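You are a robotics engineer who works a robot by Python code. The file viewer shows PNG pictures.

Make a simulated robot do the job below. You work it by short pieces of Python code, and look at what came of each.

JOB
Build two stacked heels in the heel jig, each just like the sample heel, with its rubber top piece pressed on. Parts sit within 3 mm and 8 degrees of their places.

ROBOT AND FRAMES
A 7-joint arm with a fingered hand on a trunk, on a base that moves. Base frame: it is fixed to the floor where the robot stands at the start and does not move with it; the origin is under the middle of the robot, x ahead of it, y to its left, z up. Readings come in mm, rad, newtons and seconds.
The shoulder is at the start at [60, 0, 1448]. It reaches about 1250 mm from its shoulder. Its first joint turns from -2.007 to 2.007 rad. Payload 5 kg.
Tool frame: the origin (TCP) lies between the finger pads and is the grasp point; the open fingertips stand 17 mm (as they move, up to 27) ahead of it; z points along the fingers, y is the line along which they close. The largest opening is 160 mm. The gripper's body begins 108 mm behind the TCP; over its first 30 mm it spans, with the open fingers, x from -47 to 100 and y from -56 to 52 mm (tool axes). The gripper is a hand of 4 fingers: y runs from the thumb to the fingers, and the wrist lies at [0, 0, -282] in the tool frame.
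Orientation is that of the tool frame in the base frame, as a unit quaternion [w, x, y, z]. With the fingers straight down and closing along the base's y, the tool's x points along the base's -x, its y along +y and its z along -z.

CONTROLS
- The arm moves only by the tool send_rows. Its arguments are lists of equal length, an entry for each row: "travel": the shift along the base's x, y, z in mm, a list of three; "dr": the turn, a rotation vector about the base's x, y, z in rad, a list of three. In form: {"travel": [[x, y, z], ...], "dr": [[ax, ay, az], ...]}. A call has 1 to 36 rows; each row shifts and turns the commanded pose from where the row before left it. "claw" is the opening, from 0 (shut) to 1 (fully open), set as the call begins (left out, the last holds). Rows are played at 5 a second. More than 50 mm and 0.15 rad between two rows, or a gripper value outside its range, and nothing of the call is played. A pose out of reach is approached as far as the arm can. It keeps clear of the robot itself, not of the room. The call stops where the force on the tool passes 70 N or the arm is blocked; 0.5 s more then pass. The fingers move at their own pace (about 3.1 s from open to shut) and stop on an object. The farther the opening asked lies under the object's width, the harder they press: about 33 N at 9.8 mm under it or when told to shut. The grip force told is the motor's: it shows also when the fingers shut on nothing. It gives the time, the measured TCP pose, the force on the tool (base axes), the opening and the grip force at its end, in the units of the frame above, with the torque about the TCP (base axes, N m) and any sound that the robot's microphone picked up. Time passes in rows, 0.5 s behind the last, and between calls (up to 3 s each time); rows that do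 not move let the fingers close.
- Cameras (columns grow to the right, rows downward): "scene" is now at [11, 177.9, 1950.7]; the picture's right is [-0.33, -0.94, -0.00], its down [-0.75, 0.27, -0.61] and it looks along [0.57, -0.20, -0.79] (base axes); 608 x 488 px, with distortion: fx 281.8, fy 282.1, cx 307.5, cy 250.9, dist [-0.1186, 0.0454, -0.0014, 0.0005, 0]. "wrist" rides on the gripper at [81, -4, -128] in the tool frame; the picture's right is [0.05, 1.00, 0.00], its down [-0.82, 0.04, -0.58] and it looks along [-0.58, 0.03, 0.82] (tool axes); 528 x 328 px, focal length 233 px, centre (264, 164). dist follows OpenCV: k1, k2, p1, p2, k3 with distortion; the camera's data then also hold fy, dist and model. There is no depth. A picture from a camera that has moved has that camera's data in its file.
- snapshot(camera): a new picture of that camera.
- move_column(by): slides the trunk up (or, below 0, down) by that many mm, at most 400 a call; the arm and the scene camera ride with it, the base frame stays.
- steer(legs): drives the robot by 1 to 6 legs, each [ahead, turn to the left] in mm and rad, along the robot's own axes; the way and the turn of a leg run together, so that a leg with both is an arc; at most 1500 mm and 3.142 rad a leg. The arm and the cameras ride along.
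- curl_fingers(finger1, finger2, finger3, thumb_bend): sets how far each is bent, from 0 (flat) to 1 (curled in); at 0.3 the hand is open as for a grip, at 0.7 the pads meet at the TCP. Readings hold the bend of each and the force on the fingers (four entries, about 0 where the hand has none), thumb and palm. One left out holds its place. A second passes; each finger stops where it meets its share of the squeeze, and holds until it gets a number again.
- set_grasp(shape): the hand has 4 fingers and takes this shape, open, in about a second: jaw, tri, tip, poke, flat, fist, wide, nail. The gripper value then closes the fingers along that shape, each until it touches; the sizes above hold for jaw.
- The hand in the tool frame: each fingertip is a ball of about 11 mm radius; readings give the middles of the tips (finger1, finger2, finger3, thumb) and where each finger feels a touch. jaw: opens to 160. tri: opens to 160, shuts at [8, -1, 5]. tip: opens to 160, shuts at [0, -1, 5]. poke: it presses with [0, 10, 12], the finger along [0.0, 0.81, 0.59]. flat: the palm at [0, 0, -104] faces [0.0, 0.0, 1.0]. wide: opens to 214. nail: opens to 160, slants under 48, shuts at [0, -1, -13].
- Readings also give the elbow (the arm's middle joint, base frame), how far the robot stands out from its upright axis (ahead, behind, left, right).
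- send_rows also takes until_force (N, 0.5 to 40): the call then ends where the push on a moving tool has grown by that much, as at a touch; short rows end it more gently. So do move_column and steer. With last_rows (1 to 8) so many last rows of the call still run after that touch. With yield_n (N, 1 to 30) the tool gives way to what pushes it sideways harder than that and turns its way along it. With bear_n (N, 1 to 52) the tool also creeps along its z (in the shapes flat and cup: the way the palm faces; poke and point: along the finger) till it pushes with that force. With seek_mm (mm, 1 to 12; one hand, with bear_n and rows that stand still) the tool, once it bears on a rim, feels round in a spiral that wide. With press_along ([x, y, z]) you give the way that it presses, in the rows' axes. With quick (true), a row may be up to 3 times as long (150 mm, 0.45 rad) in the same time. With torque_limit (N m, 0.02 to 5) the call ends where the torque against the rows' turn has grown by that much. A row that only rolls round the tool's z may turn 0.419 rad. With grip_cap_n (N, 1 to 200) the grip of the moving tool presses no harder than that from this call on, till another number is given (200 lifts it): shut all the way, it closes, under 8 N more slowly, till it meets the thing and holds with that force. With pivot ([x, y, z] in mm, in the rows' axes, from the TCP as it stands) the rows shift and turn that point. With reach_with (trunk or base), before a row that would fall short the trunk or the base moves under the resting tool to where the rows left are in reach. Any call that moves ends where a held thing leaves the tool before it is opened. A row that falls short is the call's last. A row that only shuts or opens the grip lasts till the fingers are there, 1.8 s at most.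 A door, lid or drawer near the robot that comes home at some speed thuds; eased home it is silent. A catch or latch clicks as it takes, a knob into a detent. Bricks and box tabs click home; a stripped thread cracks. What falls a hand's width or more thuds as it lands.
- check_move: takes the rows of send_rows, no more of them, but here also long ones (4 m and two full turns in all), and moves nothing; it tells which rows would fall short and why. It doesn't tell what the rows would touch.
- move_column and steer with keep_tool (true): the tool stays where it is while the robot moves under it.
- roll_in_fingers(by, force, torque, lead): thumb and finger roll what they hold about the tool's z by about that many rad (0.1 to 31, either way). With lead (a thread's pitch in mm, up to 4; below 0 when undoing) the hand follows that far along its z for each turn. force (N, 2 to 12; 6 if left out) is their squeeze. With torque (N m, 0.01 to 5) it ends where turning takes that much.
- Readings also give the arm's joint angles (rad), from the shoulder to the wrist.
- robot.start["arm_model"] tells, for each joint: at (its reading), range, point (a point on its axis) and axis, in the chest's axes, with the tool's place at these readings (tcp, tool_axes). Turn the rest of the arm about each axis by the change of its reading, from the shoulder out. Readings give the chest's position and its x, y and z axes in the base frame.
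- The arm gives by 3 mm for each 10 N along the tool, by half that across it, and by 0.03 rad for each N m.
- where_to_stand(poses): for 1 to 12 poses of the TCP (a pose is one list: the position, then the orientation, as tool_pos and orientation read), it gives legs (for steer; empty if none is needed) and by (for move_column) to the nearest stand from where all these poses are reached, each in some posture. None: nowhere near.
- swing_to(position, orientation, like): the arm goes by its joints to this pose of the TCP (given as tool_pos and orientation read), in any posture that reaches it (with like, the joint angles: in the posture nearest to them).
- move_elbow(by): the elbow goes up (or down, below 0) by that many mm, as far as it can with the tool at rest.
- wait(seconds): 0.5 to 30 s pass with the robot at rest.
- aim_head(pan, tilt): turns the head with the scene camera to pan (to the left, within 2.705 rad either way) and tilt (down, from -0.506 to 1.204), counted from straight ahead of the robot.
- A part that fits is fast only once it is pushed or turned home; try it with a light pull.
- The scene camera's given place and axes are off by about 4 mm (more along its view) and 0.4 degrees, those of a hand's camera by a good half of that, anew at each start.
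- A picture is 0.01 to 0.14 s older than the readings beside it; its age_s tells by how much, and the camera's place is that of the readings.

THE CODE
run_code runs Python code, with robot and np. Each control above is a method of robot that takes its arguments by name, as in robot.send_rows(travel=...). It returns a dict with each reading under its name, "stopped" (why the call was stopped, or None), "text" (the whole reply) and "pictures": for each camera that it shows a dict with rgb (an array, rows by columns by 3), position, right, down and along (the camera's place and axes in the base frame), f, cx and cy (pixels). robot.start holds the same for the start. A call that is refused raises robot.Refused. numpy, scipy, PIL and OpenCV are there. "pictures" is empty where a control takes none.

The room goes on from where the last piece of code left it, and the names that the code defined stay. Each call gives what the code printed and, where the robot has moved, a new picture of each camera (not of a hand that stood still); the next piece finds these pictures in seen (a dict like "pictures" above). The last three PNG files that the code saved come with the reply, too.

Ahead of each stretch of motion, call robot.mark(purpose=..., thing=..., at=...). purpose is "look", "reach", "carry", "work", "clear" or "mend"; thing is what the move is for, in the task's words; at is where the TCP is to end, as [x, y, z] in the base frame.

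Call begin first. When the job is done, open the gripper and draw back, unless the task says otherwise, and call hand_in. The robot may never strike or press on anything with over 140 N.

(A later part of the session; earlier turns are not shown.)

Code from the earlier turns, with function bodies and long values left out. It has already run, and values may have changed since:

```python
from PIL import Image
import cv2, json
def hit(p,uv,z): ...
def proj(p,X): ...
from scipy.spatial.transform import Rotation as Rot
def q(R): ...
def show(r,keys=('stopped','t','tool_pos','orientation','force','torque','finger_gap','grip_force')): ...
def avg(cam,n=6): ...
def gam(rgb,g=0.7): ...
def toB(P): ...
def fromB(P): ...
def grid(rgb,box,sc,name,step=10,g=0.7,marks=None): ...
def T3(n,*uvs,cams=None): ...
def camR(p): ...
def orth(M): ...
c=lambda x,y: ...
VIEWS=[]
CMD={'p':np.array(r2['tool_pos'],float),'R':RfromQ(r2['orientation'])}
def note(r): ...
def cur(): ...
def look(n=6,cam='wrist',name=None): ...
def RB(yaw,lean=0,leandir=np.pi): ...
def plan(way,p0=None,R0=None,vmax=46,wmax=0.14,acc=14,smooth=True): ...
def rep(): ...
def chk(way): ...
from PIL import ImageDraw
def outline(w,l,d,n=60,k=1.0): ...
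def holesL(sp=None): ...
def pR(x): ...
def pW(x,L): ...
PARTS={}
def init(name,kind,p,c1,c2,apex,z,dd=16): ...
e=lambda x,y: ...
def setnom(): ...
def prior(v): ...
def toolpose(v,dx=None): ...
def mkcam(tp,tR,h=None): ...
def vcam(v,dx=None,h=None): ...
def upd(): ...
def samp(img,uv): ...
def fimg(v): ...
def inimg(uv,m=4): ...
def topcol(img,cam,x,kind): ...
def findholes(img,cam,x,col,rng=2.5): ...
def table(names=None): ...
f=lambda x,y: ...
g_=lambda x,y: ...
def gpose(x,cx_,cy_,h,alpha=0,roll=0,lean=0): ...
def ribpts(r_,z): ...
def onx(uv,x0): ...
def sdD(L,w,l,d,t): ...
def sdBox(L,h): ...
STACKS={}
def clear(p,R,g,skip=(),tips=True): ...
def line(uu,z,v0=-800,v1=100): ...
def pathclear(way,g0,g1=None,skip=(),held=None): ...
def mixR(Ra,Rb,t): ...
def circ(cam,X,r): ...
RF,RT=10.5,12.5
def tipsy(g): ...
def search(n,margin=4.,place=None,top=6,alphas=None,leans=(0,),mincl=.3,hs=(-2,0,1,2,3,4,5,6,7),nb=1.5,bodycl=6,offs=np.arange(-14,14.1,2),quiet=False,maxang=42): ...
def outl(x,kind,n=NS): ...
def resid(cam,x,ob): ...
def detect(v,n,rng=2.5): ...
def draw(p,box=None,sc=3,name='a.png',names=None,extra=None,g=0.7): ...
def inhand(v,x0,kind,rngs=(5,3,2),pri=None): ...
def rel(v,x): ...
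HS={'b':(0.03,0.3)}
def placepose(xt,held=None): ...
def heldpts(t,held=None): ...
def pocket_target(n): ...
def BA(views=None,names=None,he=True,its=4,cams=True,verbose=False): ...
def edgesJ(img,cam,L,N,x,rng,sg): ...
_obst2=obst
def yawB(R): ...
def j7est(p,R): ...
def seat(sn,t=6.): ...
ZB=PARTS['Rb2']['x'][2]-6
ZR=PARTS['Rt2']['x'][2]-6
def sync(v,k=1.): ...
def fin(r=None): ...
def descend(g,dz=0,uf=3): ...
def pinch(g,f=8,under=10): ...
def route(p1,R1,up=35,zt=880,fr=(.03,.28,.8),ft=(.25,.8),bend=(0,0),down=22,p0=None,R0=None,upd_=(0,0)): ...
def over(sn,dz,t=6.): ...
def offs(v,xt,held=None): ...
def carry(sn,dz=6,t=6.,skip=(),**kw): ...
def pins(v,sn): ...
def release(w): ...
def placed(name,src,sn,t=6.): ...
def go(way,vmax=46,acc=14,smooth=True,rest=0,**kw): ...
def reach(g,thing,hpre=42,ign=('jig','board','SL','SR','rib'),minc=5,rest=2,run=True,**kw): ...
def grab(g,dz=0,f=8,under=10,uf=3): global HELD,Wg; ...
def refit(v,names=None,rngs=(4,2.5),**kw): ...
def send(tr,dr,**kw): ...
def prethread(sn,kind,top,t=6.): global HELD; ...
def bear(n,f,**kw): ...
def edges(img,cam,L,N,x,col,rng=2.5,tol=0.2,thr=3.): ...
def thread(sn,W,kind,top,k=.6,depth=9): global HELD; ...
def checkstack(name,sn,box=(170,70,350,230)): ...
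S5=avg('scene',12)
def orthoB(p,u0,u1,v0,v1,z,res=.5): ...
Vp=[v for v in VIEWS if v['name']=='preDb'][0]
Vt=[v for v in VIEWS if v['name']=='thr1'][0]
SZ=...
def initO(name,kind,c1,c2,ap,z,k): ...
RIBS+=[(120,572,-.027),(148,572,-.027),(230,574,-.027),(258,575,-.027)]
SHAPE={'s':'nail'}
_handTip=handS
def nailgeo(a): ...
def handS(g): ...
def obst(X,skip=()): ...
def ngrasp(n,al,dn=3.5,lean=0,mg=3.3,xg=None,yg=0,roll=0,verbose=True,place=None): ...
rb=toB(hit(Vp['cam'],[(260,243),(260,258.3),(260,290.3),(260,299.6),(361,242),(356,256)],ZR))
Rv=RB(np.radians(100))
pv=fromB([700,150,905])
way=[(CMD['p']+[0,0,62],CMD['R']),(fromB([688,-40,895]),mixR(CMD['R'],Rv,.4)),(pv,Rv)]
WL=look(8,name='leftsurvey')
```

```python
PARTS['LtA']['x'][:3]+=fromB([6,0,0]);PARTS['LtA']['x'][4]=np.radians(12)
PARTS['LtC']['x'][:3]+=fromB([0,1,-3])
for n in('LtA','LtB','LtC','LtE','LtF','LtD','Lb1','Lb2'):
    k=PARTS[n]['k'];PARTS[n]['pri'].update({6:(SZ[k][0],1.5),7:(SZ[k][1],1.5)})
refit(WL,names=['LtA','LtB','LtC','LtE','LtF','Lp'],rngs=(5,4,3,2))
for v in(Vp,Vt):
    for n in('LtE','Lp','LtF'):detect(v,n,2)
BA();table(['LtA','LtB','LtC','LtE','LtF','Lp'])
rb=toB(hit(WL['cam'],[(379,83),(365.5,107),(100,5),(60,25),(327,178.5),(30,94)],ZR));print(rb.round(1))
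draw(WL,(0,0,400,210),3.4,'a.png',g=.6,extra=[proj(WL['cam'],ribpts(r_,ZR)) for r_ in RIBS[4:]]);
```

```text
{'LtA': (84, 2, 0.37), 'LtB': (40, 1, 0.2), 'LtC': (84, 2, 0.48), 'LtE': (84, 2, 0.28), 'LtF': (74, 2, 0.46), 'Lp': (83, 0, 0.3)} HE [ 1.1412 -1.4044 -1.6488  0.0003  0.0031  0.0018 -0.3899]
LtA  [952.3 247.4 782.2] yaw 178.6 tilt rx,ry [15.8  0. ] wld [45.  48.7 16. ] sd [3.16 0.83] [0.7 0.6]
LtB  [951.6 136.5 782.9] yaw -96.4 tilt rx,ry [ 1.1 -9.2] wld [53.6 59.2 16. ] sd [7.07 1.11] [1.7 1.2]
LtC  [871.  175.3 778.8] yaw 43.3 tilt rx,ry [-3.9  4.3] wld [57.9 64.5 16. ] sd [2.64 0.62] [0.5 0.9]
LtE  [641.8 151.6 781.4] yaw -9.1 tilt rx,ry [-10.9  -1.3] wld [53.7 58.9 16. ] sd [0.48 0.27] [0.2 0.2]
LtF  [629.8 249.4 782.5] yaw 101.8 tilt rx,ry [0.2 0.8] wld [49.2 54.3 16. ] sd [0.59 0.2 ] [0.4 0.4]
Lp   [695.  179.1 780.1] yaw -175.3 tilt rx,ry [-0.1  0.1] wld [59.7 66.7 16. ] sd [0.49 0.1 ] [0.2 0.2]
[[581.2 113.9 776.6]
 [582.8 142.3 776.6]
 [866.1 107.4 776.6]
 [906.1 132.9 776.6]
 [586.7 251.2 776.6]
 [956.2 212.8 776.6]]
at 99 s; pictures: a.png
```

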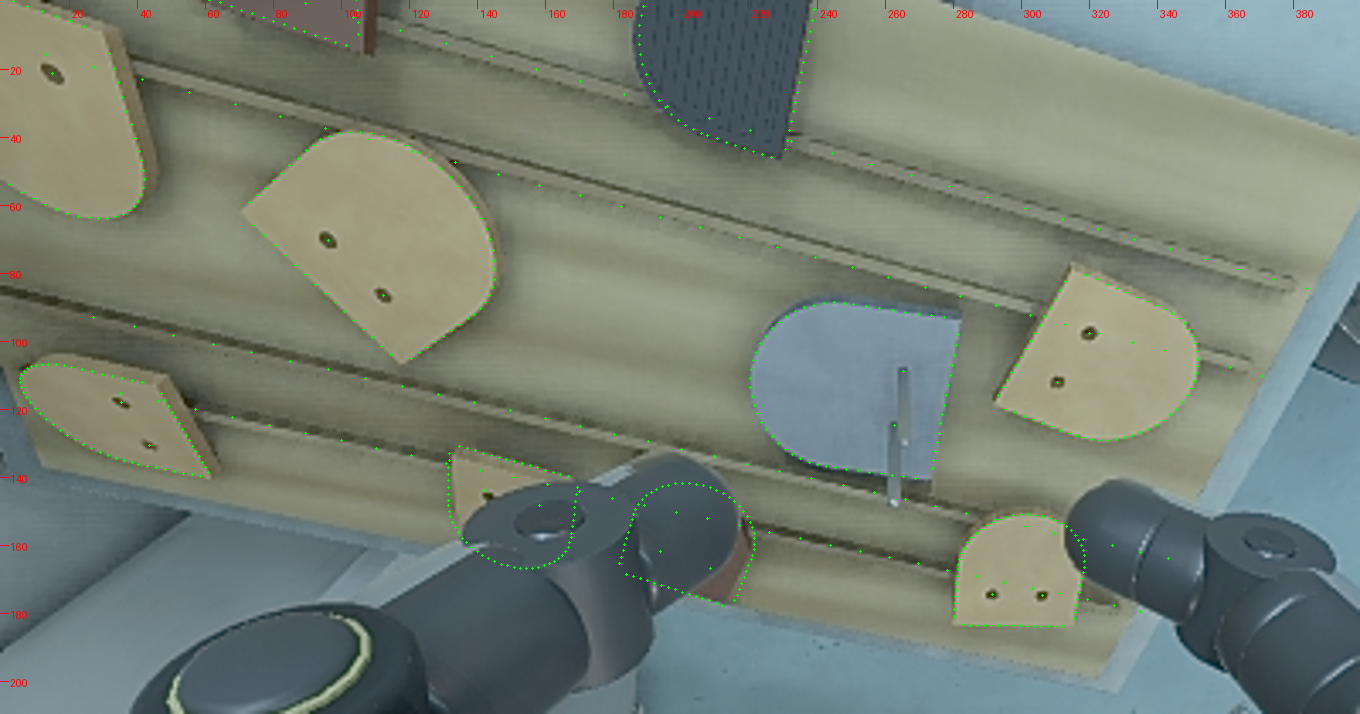

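```python
RIBS[4:]=[(114.2,580,-.027),(142.2,580,-.027),(222.7,582,-.027),(251,584,-.027)]
for n in('LtA','LtB','LtC','LtE','LtF','LtD','Lb1','Lb2'):
    k=PARTS[n]['k'];PARTS[n]['pri'].update({6:(SZ[k][0],.15),7:(SZ[k][1],.15)})
BA();table(['LtA','LtB','LtC','LtE','LtF','Lp'])
PARTS['Lb1']['x'][4:6]=[0,np.radians(-14)];PARTS['Lr']['x'][4]=np.radians(-14)
for ln in(20,28,35,-28):ngrasp('LtB',90,lean=ln,place=seat('SL'))
for ro in(0,4,6,8):ngrasp('LtE',0,roll=ro,place=seat('SL'))
for ro in(-4,-6):ngrasp('LtE',0,roll=ro,place=seat('SL'))
def tsearch(*a,**k):
    global obst
    old=SHAPE['s'];SHAPE['s']='tip';ob=obst;hs=handS
    globals()['obst']=lambda X,skip=():ob(X-[0,0,2.3],skip);globals()['handS']=_handTip
    try:return search(*a,**k)
    finally:globals()['obst']=ob;globals()['handS']=hs;SHAPE['s']=old
G=tsearch('LtE',margin=4,place=seat('SL'),leans=(0,10,-10),bodycl=1,mincl=-.3)
```

```text
LtA  [952.7 247.8 781.8] yaw 178.6 tilt rx,ry [15.8  0. ] wld [45.1 48.8 16. ] sd [1.58 0.15] [0.3 0.4]
LtB  [951.  136.4 783.6] yaw -96.4 tilt rx,ry [ 1.1 -9.3] wld [53.5 59.1 16. ] sd [3.49 0.15] [0.8 0.7]
LtC  [870.7 175.2 779.4] yaw 43.3 tilt rx,ry [-3.9  4. ] wld [57.8 64.2 16. ] sd [0.93 0.15] [0.4 0.4]
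LtE  [641.8 151.7 781.3] yaw -9.2 tilt rx,ry [-10.8  -1.4] wld [53.5 59.  16. ] sd [0.45 0.13] [0.2 0.2]
LtF  [629.9 249.3 782.7] yaw 101.7 tilt rx,ry [0.1 0.2] wld [49.3 53.9 16. ] sd [0.53 0.12] [0.4 0.3]
Lp   [695.  179.2 780. ] yaw -175.3 tilt rx,ry [-0.1  0.1] wld [59.7 66.7 16. ] sd [0.46 0.1 ] [0.2 0.2]
LtB al 90 lean 20 open 53.0 shut 48.5 B [952.3 149.1 778.5] j7 -0.27 {'nails': (-2.4, 'board'), 'hand': (-0.9, 'LtA'), 'idle': (0.2, 'LtA'), 'place': (1.9, 'SL'), 'j7place': np.float64(-1.12)}
LtB al 90 lean 28 open 53.0 shut 48.5 B [952.3 149.1 778.4] j7 -0.31 {'nails': (-3.1, 'board'), 'hand': (-2.8, 'LtA'), 'idle': (-1.6, 'LtA'), 'place': (1.5, 'SL'), 'j7place': np.float64(-1.06)}
LtB al 90 lean 35 open 53.0 shut 48.5 B [952.2 149.1 778.4] j7 -0.36 {'nails': (-3.6, 'board'), 'hand': (-4.8, 'LtA'), 'idle': (-3.5, 'LtA'), 'place': (1.0, 'SL'), 'j7place': np.float64(-1.01)}
LtB al 90 lean -28 open 53.0 shut 48.5 B [952.8 149.  778.5] j7 -0.02 {'nails': (-2.9, 'board'), 'hand': (-133.8, 'wall'), 'idle': (-133.8, 'wall'), 'place': (1.5, 'SL'), 'j7place': np.float64(-1.57)}
LtE al 0 lean 0 open 49.2 shut 43.2 B [631.  152.7 777.7] j7 -0.31 {'nails': (1.0, 'board'), 'hand': (-5.4, 'LtF'), 'idle': (-4.7, 'LtF'), 'place': (4.2, 'SL'), 'j7place': np.float64(0.27)}
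LtE al 0 lean 0 open 49.2 shut 43.2 B [631.  152.7 777.7] j7 -0.28 {'nails': (3.1, 'board'), 'hand': (-1.2, 'LtF'), 'idle': (-0.6, 'LtF'), 'place': (-2.6, 'jig'), 'j7place': np.float64(0.31)}
LtE al 0 lean 0 open 49.2 shut 43.2 B [631.  152.7 777.7] j7 -0.26 {'nails': (4.1, 'board'), 'hand': (0.9, 'LtF'), 'idle': (1.5, 'LtF'), 'place': (-6.1, 'jig'), 'j7place': np.float64(0.33)}
LtE al 0 lean 0 open 49.2 shut 43.2 B [631.  152.7 777.7] j7 -0.24 {'nails': (5.1, 'board'), 'hand': (2.8, 'rib'), 'idle': (3.6, 'LtF'), 'place': (-9.6, 'jig'), 'j7place': np.float64(0.35)}
LtE al 0 lean 0 open 49.2 shut 43.2 B [631.  152.7 777.7] j7 -0.34 {'nails': (-1.2, 'board'), 'hand': (-9.7, 'LtF'), 'idle': (-8.9, 'LtF'), 'place': (3.9, 'SL'), 'j7place': np.float64(0.23)}
LtE al 0 lean 0 open 49.2 shut 43.2 B [631.  152.7 777.7] j7 -0.36 {'nails': (-2.2, 'board'), 'hand': (-11.9, 'LtF'), 'idle': (-10.9, 'LtF'), 'place': (3.0, 'SL'), 'j7place': np.float64(0.22)}
{'n': 'LtE', 'gap': 61.0, 'ang': 23.8, 'al': 255.0, 'of': 8.0, 'h': [3.0, 3.0], 'cg': 0.1, 'cn': 11.3, 'cb': (9.6, 'board'), 'lean': 0, 'sc': 32.9, 'margin': 4, 'yawB': 66.2, 'cp': (14.3, 'SL')}
{'n': 'LtE', 'gap': 59.1, 'ang': 25.6, 'al': 80.0, 'of': -10.0, 'h': [3.0, 4.0], 'cg': 0.0, 'cn': 11.9, 'cb': (6.7, 'rib'), 'lean': 0, 'sc': 34.9, 'margin': 4, 'yawB': -109.0, 'cp': (13.5, 'SL')}
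{'n': 'LtE', 'gap': 61.4, 'ang': 27.8, 'al': 250.0, 'of': 4.0, 'h': [4.0, 3.0], 'cg': -0.2, 'cn': 11.4, 'cb': (9.0, 'board'), 'lean': 0, 'sc': 35.7, 'margin': 4, 'yawB': 61.2, 'cp': (14.0, 'SL')}
{'n': 'LtE', 'gap': 60.2, 'ang': 27.3, 'al': 75.0, 'of': -8.0, 'h': [3.0, 5.0], 'cg': -0.1, 'cn': 13.6, 'cb': (7.4, 'rib'), 'lean': 0, 'sc': 35.7, 'margin': 4, 'yawB': -114.0, 'cp': (13.9, 'SL')}
at 99 s; pictures: none, as the robot has not moved
```

```python
def nlow(g,clr=0.):
    """drop the grasp until the lowest nail stands on the tray"""
    S=handS(g['ao'])[:6];d=(obst(g['p']+g['R'].apply(S[:,:3]),(g['n'],))['board']-S[:,3]).min();g['p']=g['p']-[0,0,d-clr];return g
g=nlow(ngrasp('LtE',0,roll=5,mg=3,place=seat('SL')));print(toB(g['p']))
pre=g['p']+[0,0,38]
way=[(fromB([645,152,878]),mixR(CMD['R'],g['R'],.7)),(pre+[0,0,22],g['R']),(pre,g['R'])]
print(pathclear(way,62,g['ao']))
r=go(way,claw=g['ao']/160,rest=2);fin()
W=look(8,name='preLtE');refit(W,rngs=(4,2.5));table(['LtE','LtF']);sync(W,0);draw(W,None,2.4,'a.png',g=.6);
```

```text
LtE al 0 lean 0 open 48.8 shut 43.2 B [631.  152.7 777.7] j7 -0.27 {'nails': (3.9, 'board'), 'hand': (-0.1, 'LtF'), 'idle': (0.5, 'LtF'), 'place': (-4.4, 'jig'), 'j7place': np.float64(0.32)}
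[630.96807723 152.66729444 773.85264886]
[('LtF', (19.9, 1.0)), ('LtE', (22.9, 1.0)), ('rib', (27.0, 1.0)), ('board', (27.2, 1.0))]
B [631.1 152.4 809.9] err [ 0.2 -0.2 -2. ] [-0.003  0.     0.001] F [1.2, -0.3, 1.2] gap 48.9 grip 0.1 j [-0.775, 0.665, -0.396, 2.29, 0.56, 0.3, 1.639] 
 tips [[30.2, 125.1, -15.4], [-0.5, 35.5, -11.2], [-29.7, 125.3, -14.9], [-0.7, -37.2, -13.9]] ff [0.0, 0.1, 0.0, 0.0, 0.1, 0.0] bend [0.01, 0.62, 0.01, 0.45] touch None t 102.3
{'LtF': (47, 1, 0.17), 'LtE': (84, 2, 0.29)} HE [ 1.1783 -1.3863 -1.6488  0.0003  0.0031  0.0016 -0.3735]
LtE  [641.8 151.7 781.3] yaw -9.2 tilt rx,ry [-10.8  -1.4] wld [53.6 59.  16. ] sd [0.38 0.11] [0.2 0.2]
LtF  [629.9 249.2 782.8] yaw 101.6 tilt rx,ry [0.1 0.2] wld [49.3 53.9 16. ] sd [0.44 0.11] [0.3 0.2]
true-cmd [-0.04 -0.68 -1.28] [-0.0021  0.0006  0.0004]
at 102 s; pictures: scene, wrist, a.png
```

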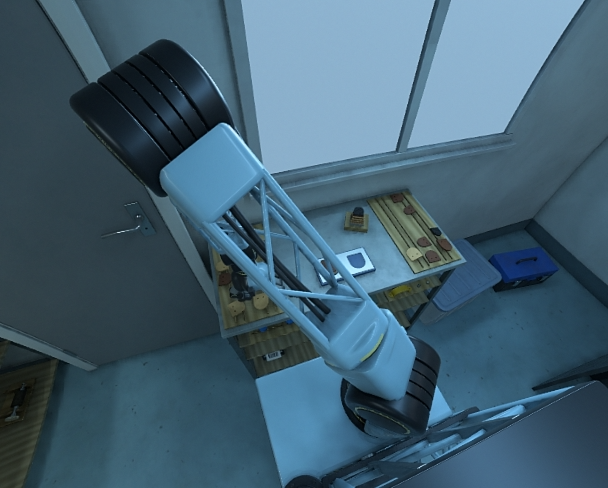

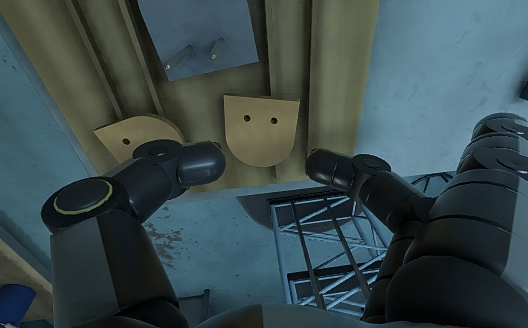

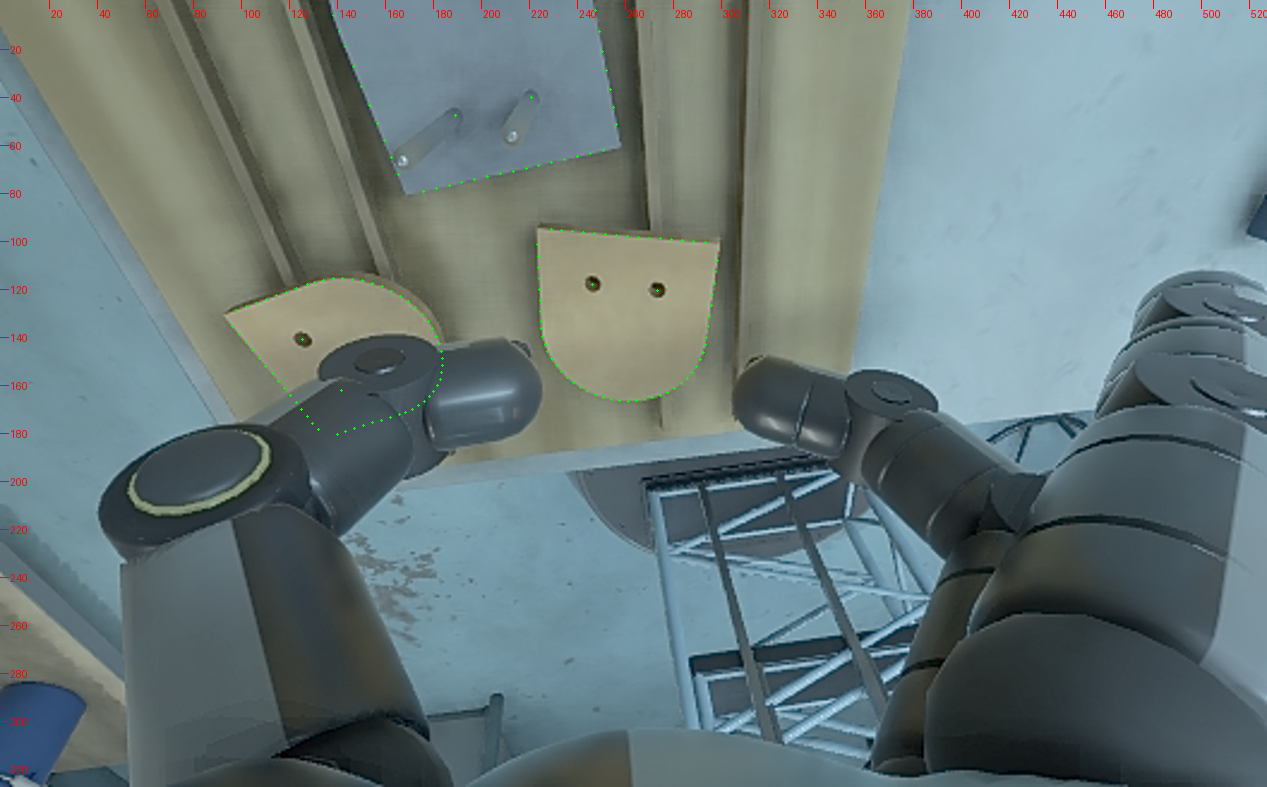

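```python
g=nlow(ngrasp('LtE',0,roll=5,mg=3));sync(W,.3)
tgt=g['p']+g['R'].apply([0,1.5,0])
r=go([(tgt-[0,0,2.5],g['R'])],vmax=4.5,acc=3,until_force=2.2);fin();print('above plan',toB(cur()[0]-tgt).round(1))
W=look(6,name='touchLtE');upd();H=inhand(W,rel(W,PARTS['LtE']['x']),'tan');p,R=toolpose(W);print('lift moved',toB(p+R.apply(H[0])-PARTS['LtE']['x'][:3]).round(1))
draw(W,(100,80,400,210),4.5,'a.png',g=.5,extra=[W['held']]);
```

```text
LtE al 0 lean 0 open 48.9 shut 43.3 B [630.9 152.6 777.7] j7 -0.27 {'nails': (3.8, 'board'), 'hand': (-0.2, 'LtF'), 'idle': (0.4, 'LtF')}
true-cmd [-0.04 -0.68 -1.28] [-0.0021  0.0006  0.0004]
STOPPED stopped in row 10: the force on the tool changed by as much as was asked; the commanded pose now lies on the row's line, as far along as the tool got
B [628.8 151.6 779.1] err [-1.9  0.2  0. ] [0.003 0.001 0.001] F [-0.5, 0.4, 0.2] gap 48.9 grip 0.0 j [-0.712, 0.723, -0.319, 2.283, 0.6, 0.23, 1.604] 
 tips [[30.2, 125.1, -15.4], [-0.5, 35.5, -11.2], [-29.7, 125.3, -14.9], [-0.7, -37.2, -13.9]] ff [0.0, 0.1, 0.0, 0.0, 0.6, 0.0] bend [0.01, 0.62, 0.01, 0.46] touch [None, None, None, [-1.3, -64.1, -8.0]] t 104.8
above plan [-1.8  0.5  5.1]
inhand p [12.56 -0.66 -3.12] yaw,rx,ry [-0.  -6.  -0.2] chg [-0.3  0.6 -0.7] [ 0.1 -0.1 -0. ] n 72 2 rms 0.6 sd [0.16 0.07 0.29] [0.2 0.4 0.2]
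lift moved [-0.4 -0.5  0.8]
at 105 s; pictures: scene, wrist, a.png
```

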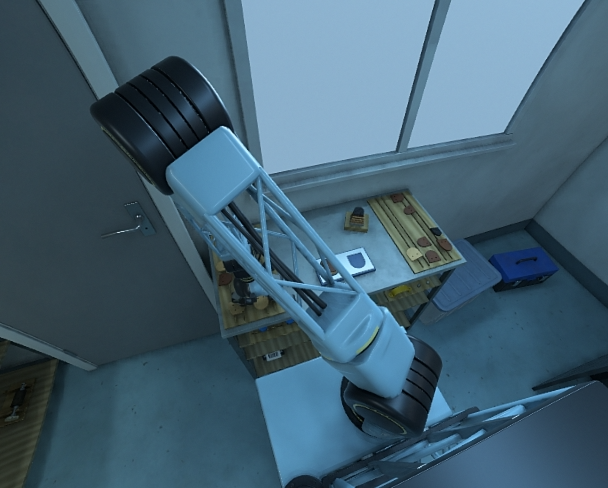

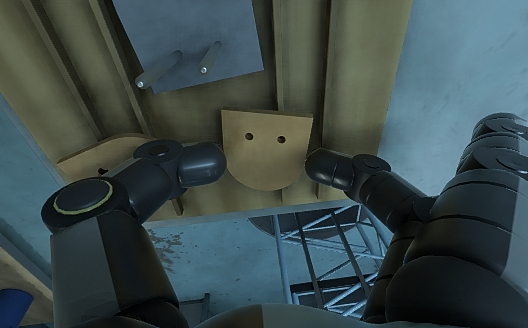

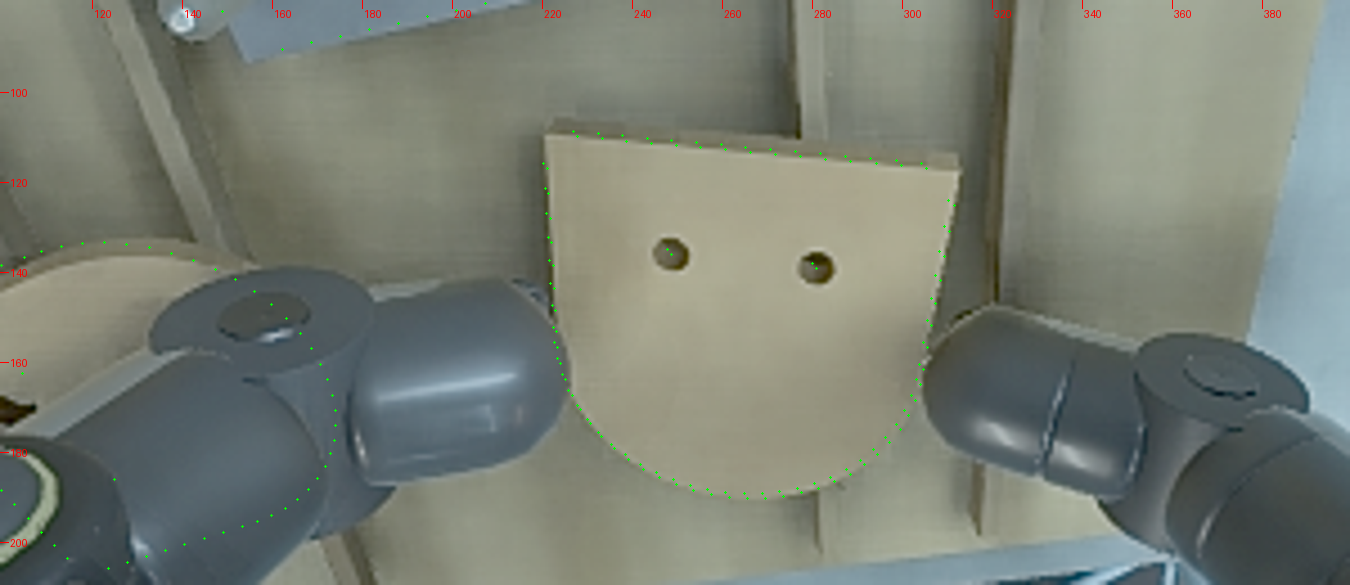

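```python
CMD['p']=CMD['p']+fromB([-1.,0,0])
d=g['R'].apply([0,1,0]);d[2]=0;d/=np.linalg.norm(d)
r=send([d*1.8+[0,0,-.8]+fromB([.5,0,0])]*4,np.zeros((4,3)),until_force=3);rep();fin()
W=look(6,name='pushLtE');upd();H=inhand(W,H,'tan');p,R=toolpose(W);print('lift moved',toB(p+R.apply(H[0])-PARTS['LtE']['x'][:3]).round(1))
draw(W,(100,80,400,210),4.5,'a.png',g=.5,extra=[W['held']],names=['Lp']);
```

```text
STOPPED stopped in row 4: the force on the tool changed by as much as was asked; the commanded pose now lies on the row's line, as far along as the tool got
B [629.9 148.8 778.1] err [-0.1 -0.1  0.1] [0.003 0.001 0.001] F [0.0, 0.4, 2.2] gap 48.7 grip 0.0 j [-0.703, 0.724, -0.318, 2.283, 0.599, 0.229, 1.599] 
 tips [[30.2, 125.1, -15.4], [-0.5, 35.5, -11.2], [-29.7, 125.3, -14.9], [0.0, -37.8, -12.9]] ff [0.0, 0.0, 0.1, 0.0, 1.5, 0.0] bend [0.01, 0.62, 0.01, 0.45] touch [None, None, None, [-4.1, -29.7, 0.9]] t 106.1
inhand p [10.93 -3.42 -3.93] yaw,rx,ry [ 0.1 -6.3  0.1] chg [-1.6 -2.8 -0.8] [-0.3  0.3  0.1] n 71 2 rms 0.32 sd [0.17 0.07 0.31] [0.2 0.4 0.3]
lift moved [ 0.3 -1.   0.4]
at 106 s; pictures: scene, wrist, a.png
```

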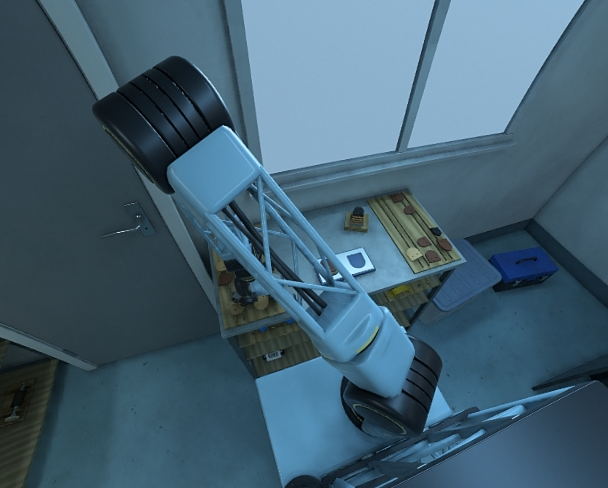

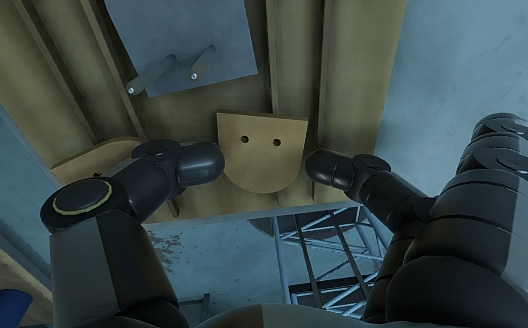

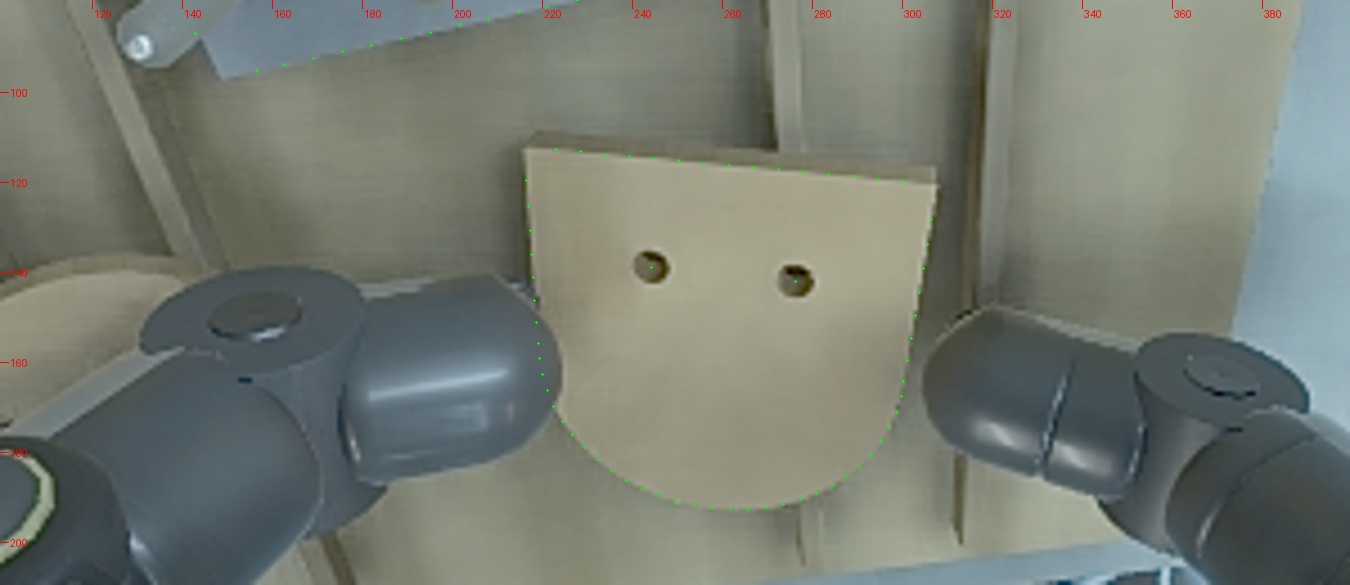

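```python
up=np.array([0,0,1.])
r=send([up*.8+fromB([1,0,0]),d*2.2+fromB([1,0,0]),d*2.2,d*0,-d*1.6,-up*1.6,-up*1.6],np.zeros((7,3)),until_force=3);rep();fin()
W=look(6,name='pushLtE2');upd();H=inhand(W,H,'tan',rngs=(6,4,2));p,R=toolpose(W);print('lift moved',toB(p+R.apply(H[0])-PARTS['LtE']['x'][:3]).round(1))
draw(W,(100,80,400,210),4.5,'a.png',g=.5,extra=[W['held']],names=['Lp']);
```

```text
STOPPED stopped in row 7: the force on the tool changed by as much as was asked; the commanded pose now lies on the row's line, as far along as the tool got
B [632.1 147.  776.8] err [0.6 0.9 0. ] [0.003 0.001 0.001] F [0.3, 0.7, 2.8] gap 48.7 grip 0.1 j [-0.696, 0.724, -0.316, 2.281, 0.599, 0.227, 1.592] 
 tips [[30.2, 125.1, -15.4], [-0.5, 35.5, -11.2], [-29.7, 125.3, -14.9], [-0.1, -36.9, -12.9]] ff [0.0, 0.0, 0.0, 0.1, 2.7, 0.0] bend [0.01, 0.62, 0.01, 0.46] touch [None, None, None, [-5.5, -28.0, -0.8]] t 108.3
inhand p [ 9.05 -6.01 -4.5 ] yaw,rx,ry [ 0.2 -6.8  0.3] chg [-1.9 -2.6 -0.6] [-0.5  0.2  0.1] n 69 2 rms 0.27 sd [0.19 0.07 0.33] [0.2 0.4 0.3]
lift moved [-0.2  0.4 -0.3]
at 108 s; pictures: scene, wrist, a.png
```

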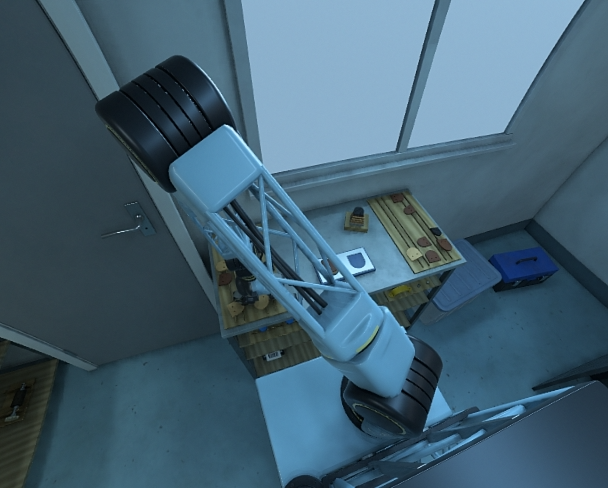

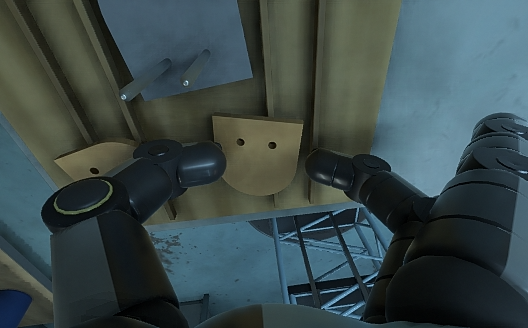

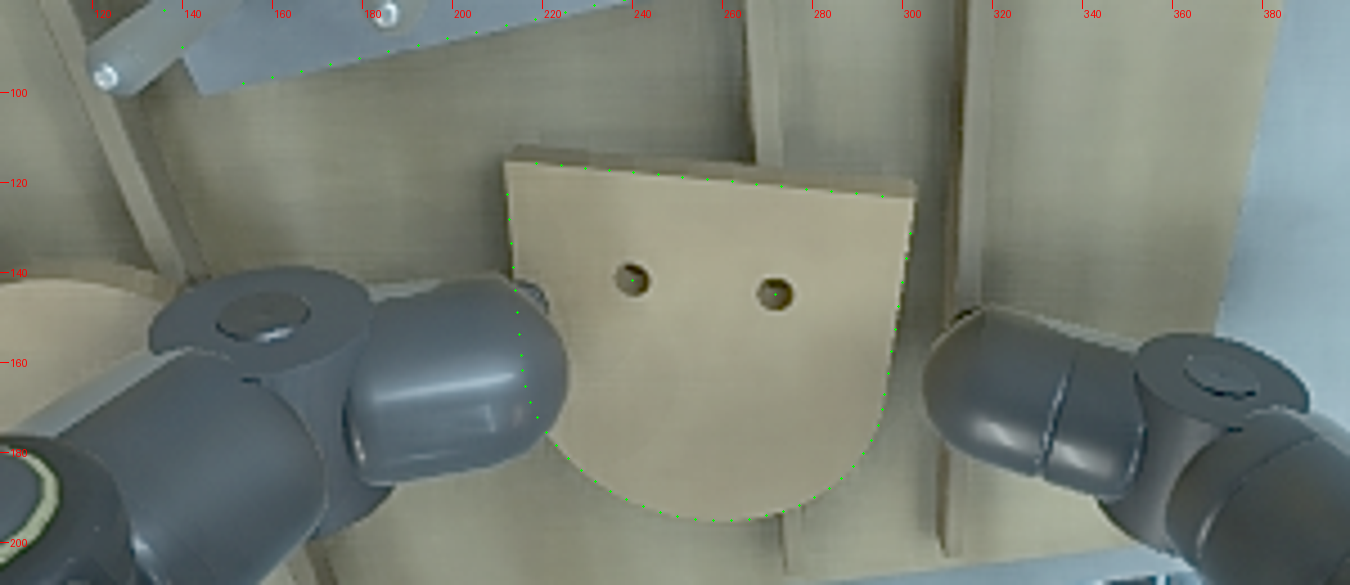

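```python
def nailgeo(a):
    I=lambda ys:np.interp(a,[0,26,48,51.5,55,59,66,80,160],ys)
    fc=(I([10,23.1,34.6,36.2,38,40,43.5,49.5,89.6]),I([-12.3,-12.3,-11.6,-8.9,-5.9,-2.9,2.3,6.2,6.2]));tc=(I([-12,-25.2,-36.6,-38,-39.7,-42,-45.8,-53,-90]),I([-13.5,-13.5,-13.5,-12,-9,-5.8,0,4.2,4.2]))
    return fc,tc,(fc[0]-I([6.5,6.5,6.2,5.2,4,3,0,-2,-8]),fc[1]+I([9.3,9.3,9.5,10.2,10.7,11,11.3,11.3,11.3])),(tc[0]+I([8.5,8.5,8.3,7,5,2,-3,-4,-8]),tc[1]+I([11,11,11.2,12.6,13.4,14,14,14,14]))
_hN=handS
def handS(g):
    S=_hN(g)
    if SHAPE['s']=='nail':
        S[8,3]=14;S[7,3]=12.3;S[9,3]=14.3;S[17,3]=17;S[16,3]=14.5;S[18,3]=18
    return S
print(handS(49)[:24].round(1))
for ln in(0,-8,-11,-16,8):ngrasp('LtE',270,dn=4.5,lean=ln,mg=4.5,yg=3,place=seat('SL'))
```

```text
[[   0.    29.1   -1.1    1. ]
 [   0.   -29.1   -1.5    1. ]
 [   5.    30.1   -1.4    1. ]
 [  -5.    30.1   -1.4    1. ]
 [   6.5  -30.1   -1.8    1. ]
 [  -6.5  -30.1   -1.8    1. ]
 [   0.    35.1  -10.8   10.5]
 [   0.    46.1  -17.4   12.3]
 [   0.    57.2  -24.    14. ]
 [   0.    60.8  -34.9   14.3]
 [   0.    64.4  -46.1   14. ]
 [   0.    68.   -57.    15. ]
 [   0.    60.4  -72.5   15.7]
 [   0.    52.6  -88.5   16.3]
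 [   0.    45.  -104.    17. ]
 [   0.   -37.   -13.1   12.5]
 [   0.   -47.5  -18.5   14.5]
 [   0.   -58.1  -24.    17. ]
 [   0.   -63.4  -35.9   18. ]
 [   0.   -68.8  -48.1   18.7]
 [   0.   -74.1  -60.    21. ]
 [   0.   -63.5  -76.5   21.3]
 [   0.   -52.6  -93.5   21.7]
 [   0.   -42.  -110.    22. ]]
LtE al 270 lean 0 open 54.6 shut 49.5 B [628.9 155.7 775.2] j7 1.25 {'nails': (-0.7, 'board'), 'hand': (-7.3, 'Lp'), 'idle': (-7.7, 'board'), 'place': (-1.2, 'SL'), 'j7place': np.float64(1.83)}
LtE al 270 lean -8 open 54.6 shut 49.5 B [628.9 155.8 775.2] j7 1.32 {'nails': (-0.1, 'board'), 'hand': (-1.3, 'Lp'), 'idle': (-3.6, 'board'), 'place': (-1.3, 'SL'), 'j7place': np.float64(1.91)}
LtE al 270 lean -11 open 54.6 shut 49.5 B [628.9 155.9 775.2] j7 1.34 {'nails': (-0.2, 'board'), 'hand': (-1.2, 'Lp'), 'idle': (-2.2, 'board'), 'place': (-1.3, 'SL'), 'j7place': np.float64(1.93)}
LtE al 270 lean -16 open 54.6 shut 49.5 B [628.9 155.9 775.2] j7 1.39 {'nails': (-0.3, 'board'), 'hand': (-1.4, 'rib'), 'idle': (-4.8, 'board'), 'place': (-1.5, 'SL'), 'j7place': np.float64(1.98)}
LtE al 270 lean 8 open 54.6 shut 49.5 B [628.9 155.6 775.2] j7 1.20 {'nails': (-1.2, 'board'), 'hand': (-12.6, 'Lp'), 'idle': (-12.6, 'Lp'), 'place': (-1.2, 'SL'), 'j7place': np.float64(1.75)}
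at 108 s; pictures: none, as the robot has not moved
```

```python
g=ngrasp('LtE',270,dn=4.5,lean=-11,mg=4.5,yg=3);pre=g['p']+[0,0,22]
p0=CMD['p'].copy()
way=[(p0+fromB([-4,0,45]),mixR(CMD['R'],g['R'],.06)),(fromB([622,152,846]),mixR(CMD['R'],g['R'],.5)),(pre+fromB([-2,0,28]),g['R']),(pre,g['R'])]
print(pathclear(way,49,55))
robot.mark(purpose="mend",thing="third tan lift, gripped lengthwise",at=g['p'].tolist())
r=send([[0,0,8]],[[0,0,0]])
r=go(way,claw=55/160,rest=1,vmax=40);fin()
W=look(8,name='preLtE2');refit(W,rngs=(4,2.5));table(['LtE','LtF','Lp']);sync(W,0);draw(W,None,2.4,'a.png',g=.6);
```

```text
LtE al 270 lean -11 open 54.6 shut 49.5 B [628.9 155.9 775.2] j7 1.34 {'nails': (-0.2, 'board'), 'hand': (-1.2, 'Lp'), 'idle': (-2.2, 'board')}
[('LtF', (-3.1, 0.0)), ('LtE', (-3.1, 0.0)), ('rib', (-1.1, 0.0)), ('board', (-0.8, 0.0))]
B [630.1 156.7 795.2] err [ 1.2  0.9 -2. ] [-0.    -0.001  0.006] F [-1.2, 0.1, -0.1] gap 54.6 grip 0.0 j [-0.902, 0.745, -0.581, 2.313, 1.199, 0.401, 2.581] 
 tips [[30.2, 125.1, -15.4], [0.3, 38.0, -5.8], [-29.7, 125.3, -14.9], [0.6, -39.7, -8.7]] ff [0.1, 0.0, 0.0, 0.0, 0.0, 0.0] bend [0.01, 0.59, 0.01, 0.42] touch None t 112.3
{'LtC': (31, 0, 0.21), 'Lb2': (32, 1, 1.53), 'LtF': (84, 2, 0.91), 'LtE': (78, 2, 0.68)} HE [ 1.0743 -1.3413 -1.6488  0.0005  0.0034  0.0016 -0.4814]
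LtE  [641.7 151.6 781.5] yaw -9.1 tilt rx,ry [-10.9  -1.3] wld [53.6 58.9 16. ] sd [0.33 0.1 ] [0.1 0.2]
LtF  [629.6 249.3 783.1] yaw 101.9 tilt rx,ry [0.5 0.1] wld [49.2 53.9 16. ] sd [0.38 0.1 ] [0.2 0.2]
Lp   [694.8 179.1 780.3] yaw -175.3 tilt rx,ry [-0.2  0.1] wld [59.7 66.7 16. ] sd [0.37 0.1 ] [0.2 0.2]
true-cmd [ 1.46  0.53 -1.98] [-0.0042 -0.0038  0.0032]
at 112 s; pictures: scene, wrist, a.png
```

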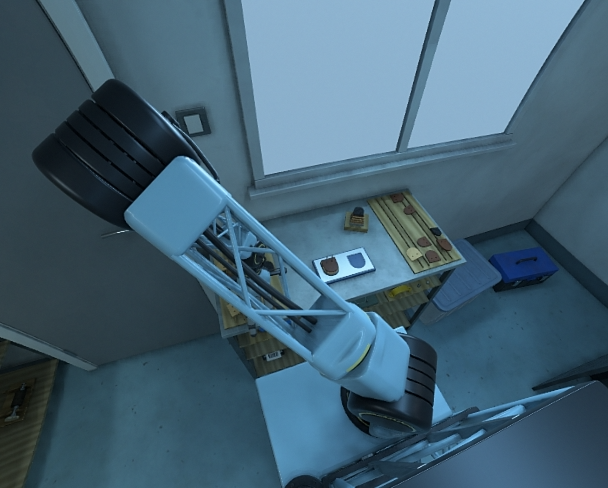

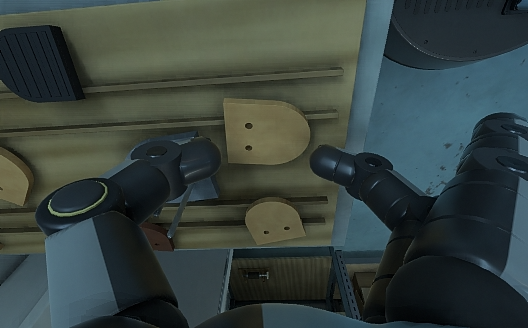

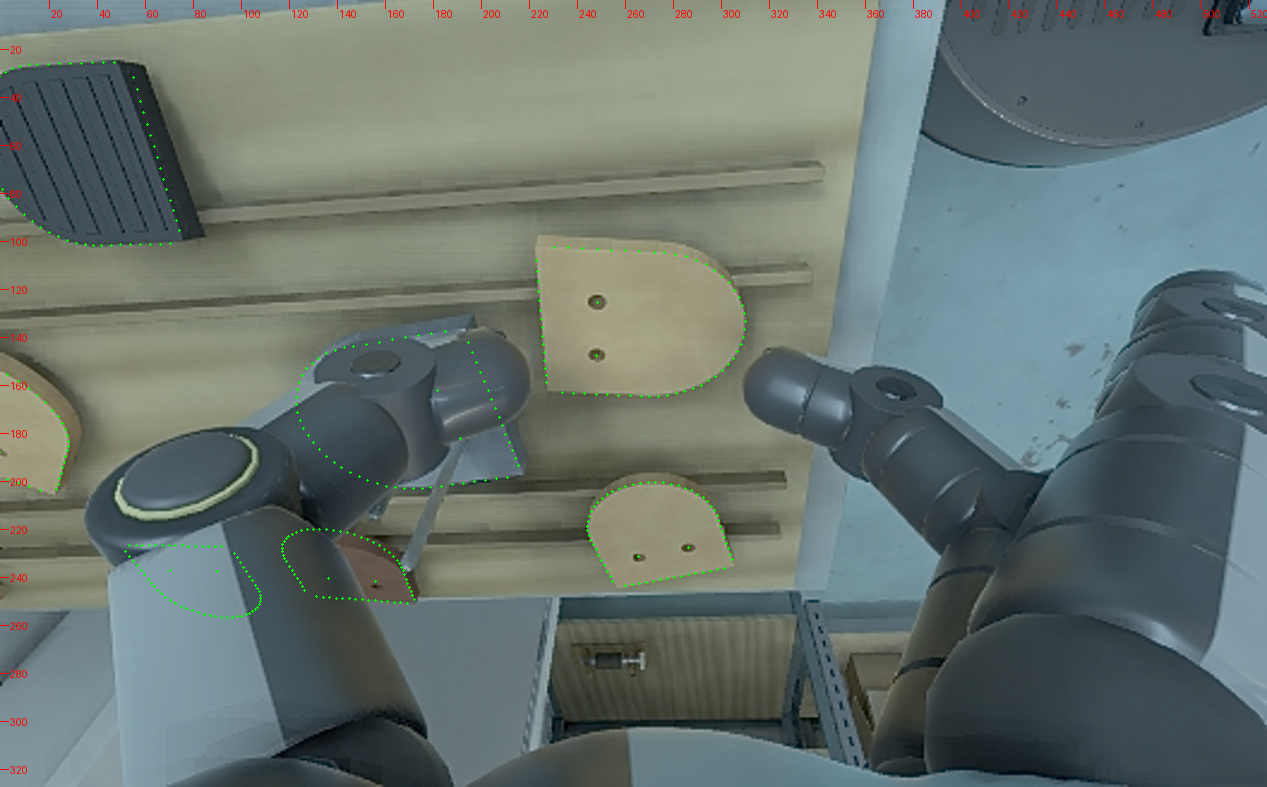

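```python
g=ngrasp('LtE',270,dn=4.5,lean=-11,mg=4.5,yg=3);sync(W,.6)
def ndepth(H,W):
    """depth of both nail tips under the part's top plane, and their gap to its edge, for the present opening"""
    x=np.zeros(9);fc,tc,fn,tn=nailgeo(W['gap']+ (1 if W['gap']>52 else 0));p,R,wld=H
    for lab,n_,c_,t_ in(('finger',fn,fc,W['tips'][1]),('thumb',tn,tc,W['tips'][3])):
        X=np.array([0,n_[0]-c_[0]+t_[1],n_[1]-c_[1]+t_[2]]);L=R.inv().apply(X-p);Lc=R.inv().apply(t_-p)
        print(lab,'nail depth %.1f'%-L[2],'edge gap %.1f'%sdD(np.r_[L[:2],-3],*wld,6),'at',L[:2].round(1),'pad centre h %.1f'%Lc[2])
r=go([(g['p']-[0,0,2],g['R'])],vmax=4,acc=3,until_force=2.2);fin();print('above plan',toB(cur()[0]-g['p']).round(1))
W=look(6,name='touchLtE');upd();H=inhand(W,rel(W,PARTS['LtE']['x']),'tan');ndepth(H,W)
draw(W,(100,80,400,210),4.5,'a.png',g=.5,extra=[W['held']],names=['Lp']);
```

```text
LtE al 270 lean -11 open 54.6 shut 49.5 B [628.8 155.7 775.4] j7 1.34 {'nails': (0.2, 'board'), 'hand': (-1.3, 'Lp'), 'idle': (-1.8, 'board')}
true-cmd [ 1.46  0.53 -1.98] [-0.0042 -0.0038  0.0032]
STOPPED stopped in row 7: the force on the tool changed by as much as was asked; the commanded pose now lies on the row's line, as far along as the tool got
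B [628.9 156.6 778.7] err [-0.1  0.8 -0. ] [ 0.002 -0.002  0.005] F [-0.4, -0.2, -0.4] gap 54.6 grip 0.0 j [-0.86, 0.77, -0.527, 2.307, 1.262, 0.368, 2.52] 
 tips [[30.2, 125.1, -15.4], [0.3, 38.0, -5.8], [-29.7, 125.3, -14.9], [0.6, -39.7, -8.7]] ff [0.1, 0.0, 0.0, 0.0, 0.2, 0.1] bend [0.01, 0.59, 0.01, 0.42] touch None t 114.2
above plan [0.1 0.9 3.3]
inhand p [  2.7  -13.15  -3.66] yaw,rx,ry [ 90.  -11.4  -0.4] chg [-0.2  0.1 -0.6] [-0.3 -0.2  0.2] n 59 2 rms 1.0 sd [0.27 0.07 0.44] [0.4 0.3 0.4]
finger nail depth 7.6 edge gap 4.7 at [-47.3   4.3] pad centre h 2.9
thumb nail depth 7.9 edge gap 6.0 at [22.   4.3] pad centre h 5.2
at 114 s; pictures: scene, wrist, a.png
```

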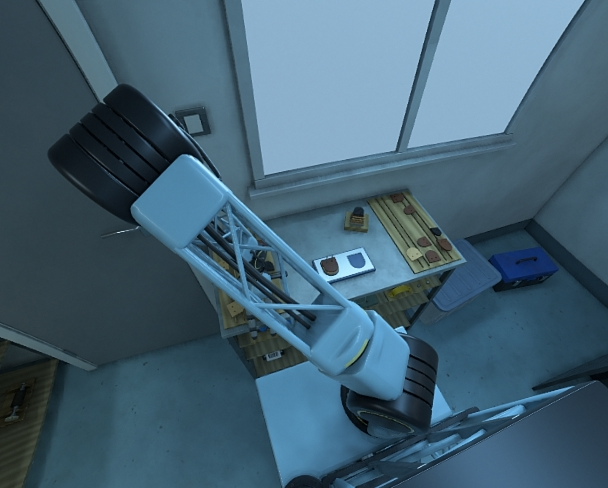

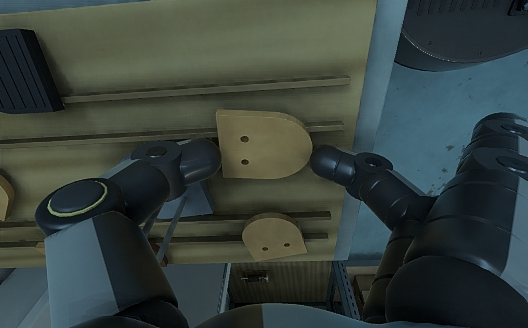

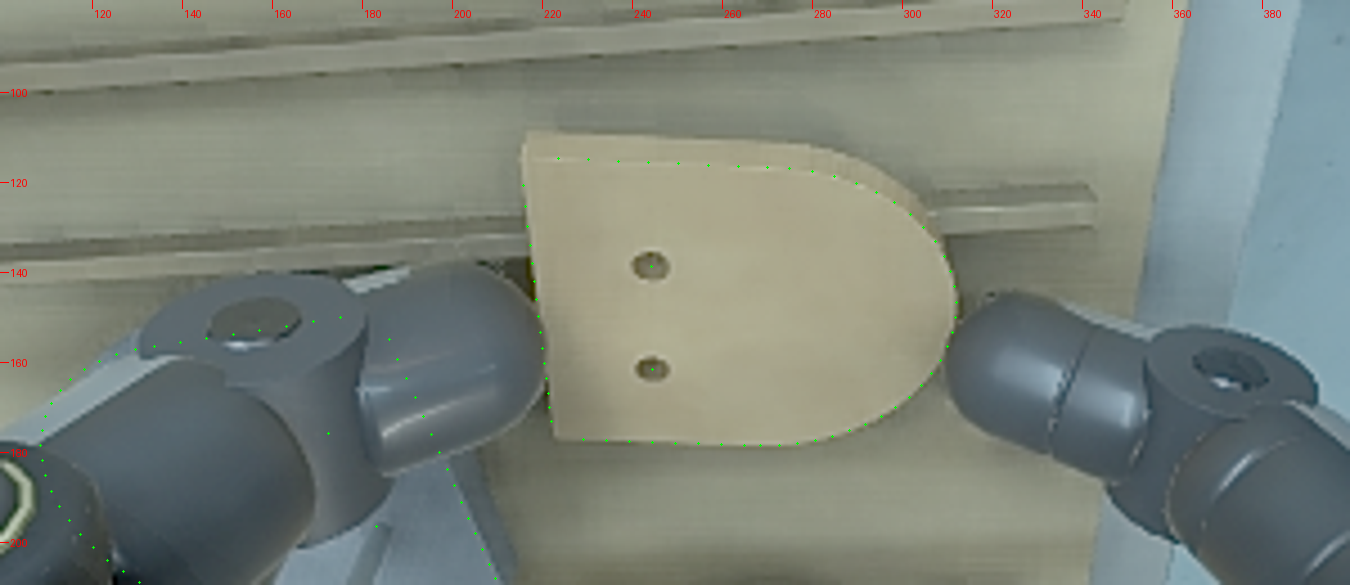

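```python
r=bear(4,3,claw=51/160)
W=look(6,name='touchLtE3');upd();H=inhand(W,H,'tan');ndepth(H,W)
draw(W,(100,80,400,210),4.5,'a.png',g=.5,extra=[W['held']],names=['Lp']);
```

```text
B [628.5 156.7 776. ] err [-0.5  0.9  0. ] [ 0.002 -0.002  0.005] F [-0.7, -0.5, 0.8] gap 51.8 grip 5.3 j [-0.855, 0.773, -0.524, 2.307, 1.269, 0.365, 2.513] 
 tips [[30.7, 111.2, -5.0], [0.4, 35.3, -10.1], [-30.4, 112.9, -4.8], [-0.6, -38.0, -10.5]] ff [0.0, 3.3, 0.0, 0.0, 3.1, 0.0] bend [0.13, 0.61, 0.13, 0.44] touch [None, [2.1, 28.1, -2.1], None, [1.3, -30.0, -2.9]] t 115.5
 stopped None
inhand p [  2.48 -13.32  -5.03] yaw,rx,ry [ 90.2 -11.6  -0.5] chg [-0.2 -0.2 -1.4] [-0.2 -0.2  0.2] n 57 2 rms 0.72 sd [0.4  0.1  0.64] [0.7 0.3 0.6]
finger nail depth 4.1 edge gap 0.8 at [-43.6   3.6] pad centre h 5.9
thumb nail depth 6.7 edge gap 1.8 at [17.8  3.8] pad centre h 5.7
at 116 s; pictures: scene, wrist, a.png
```

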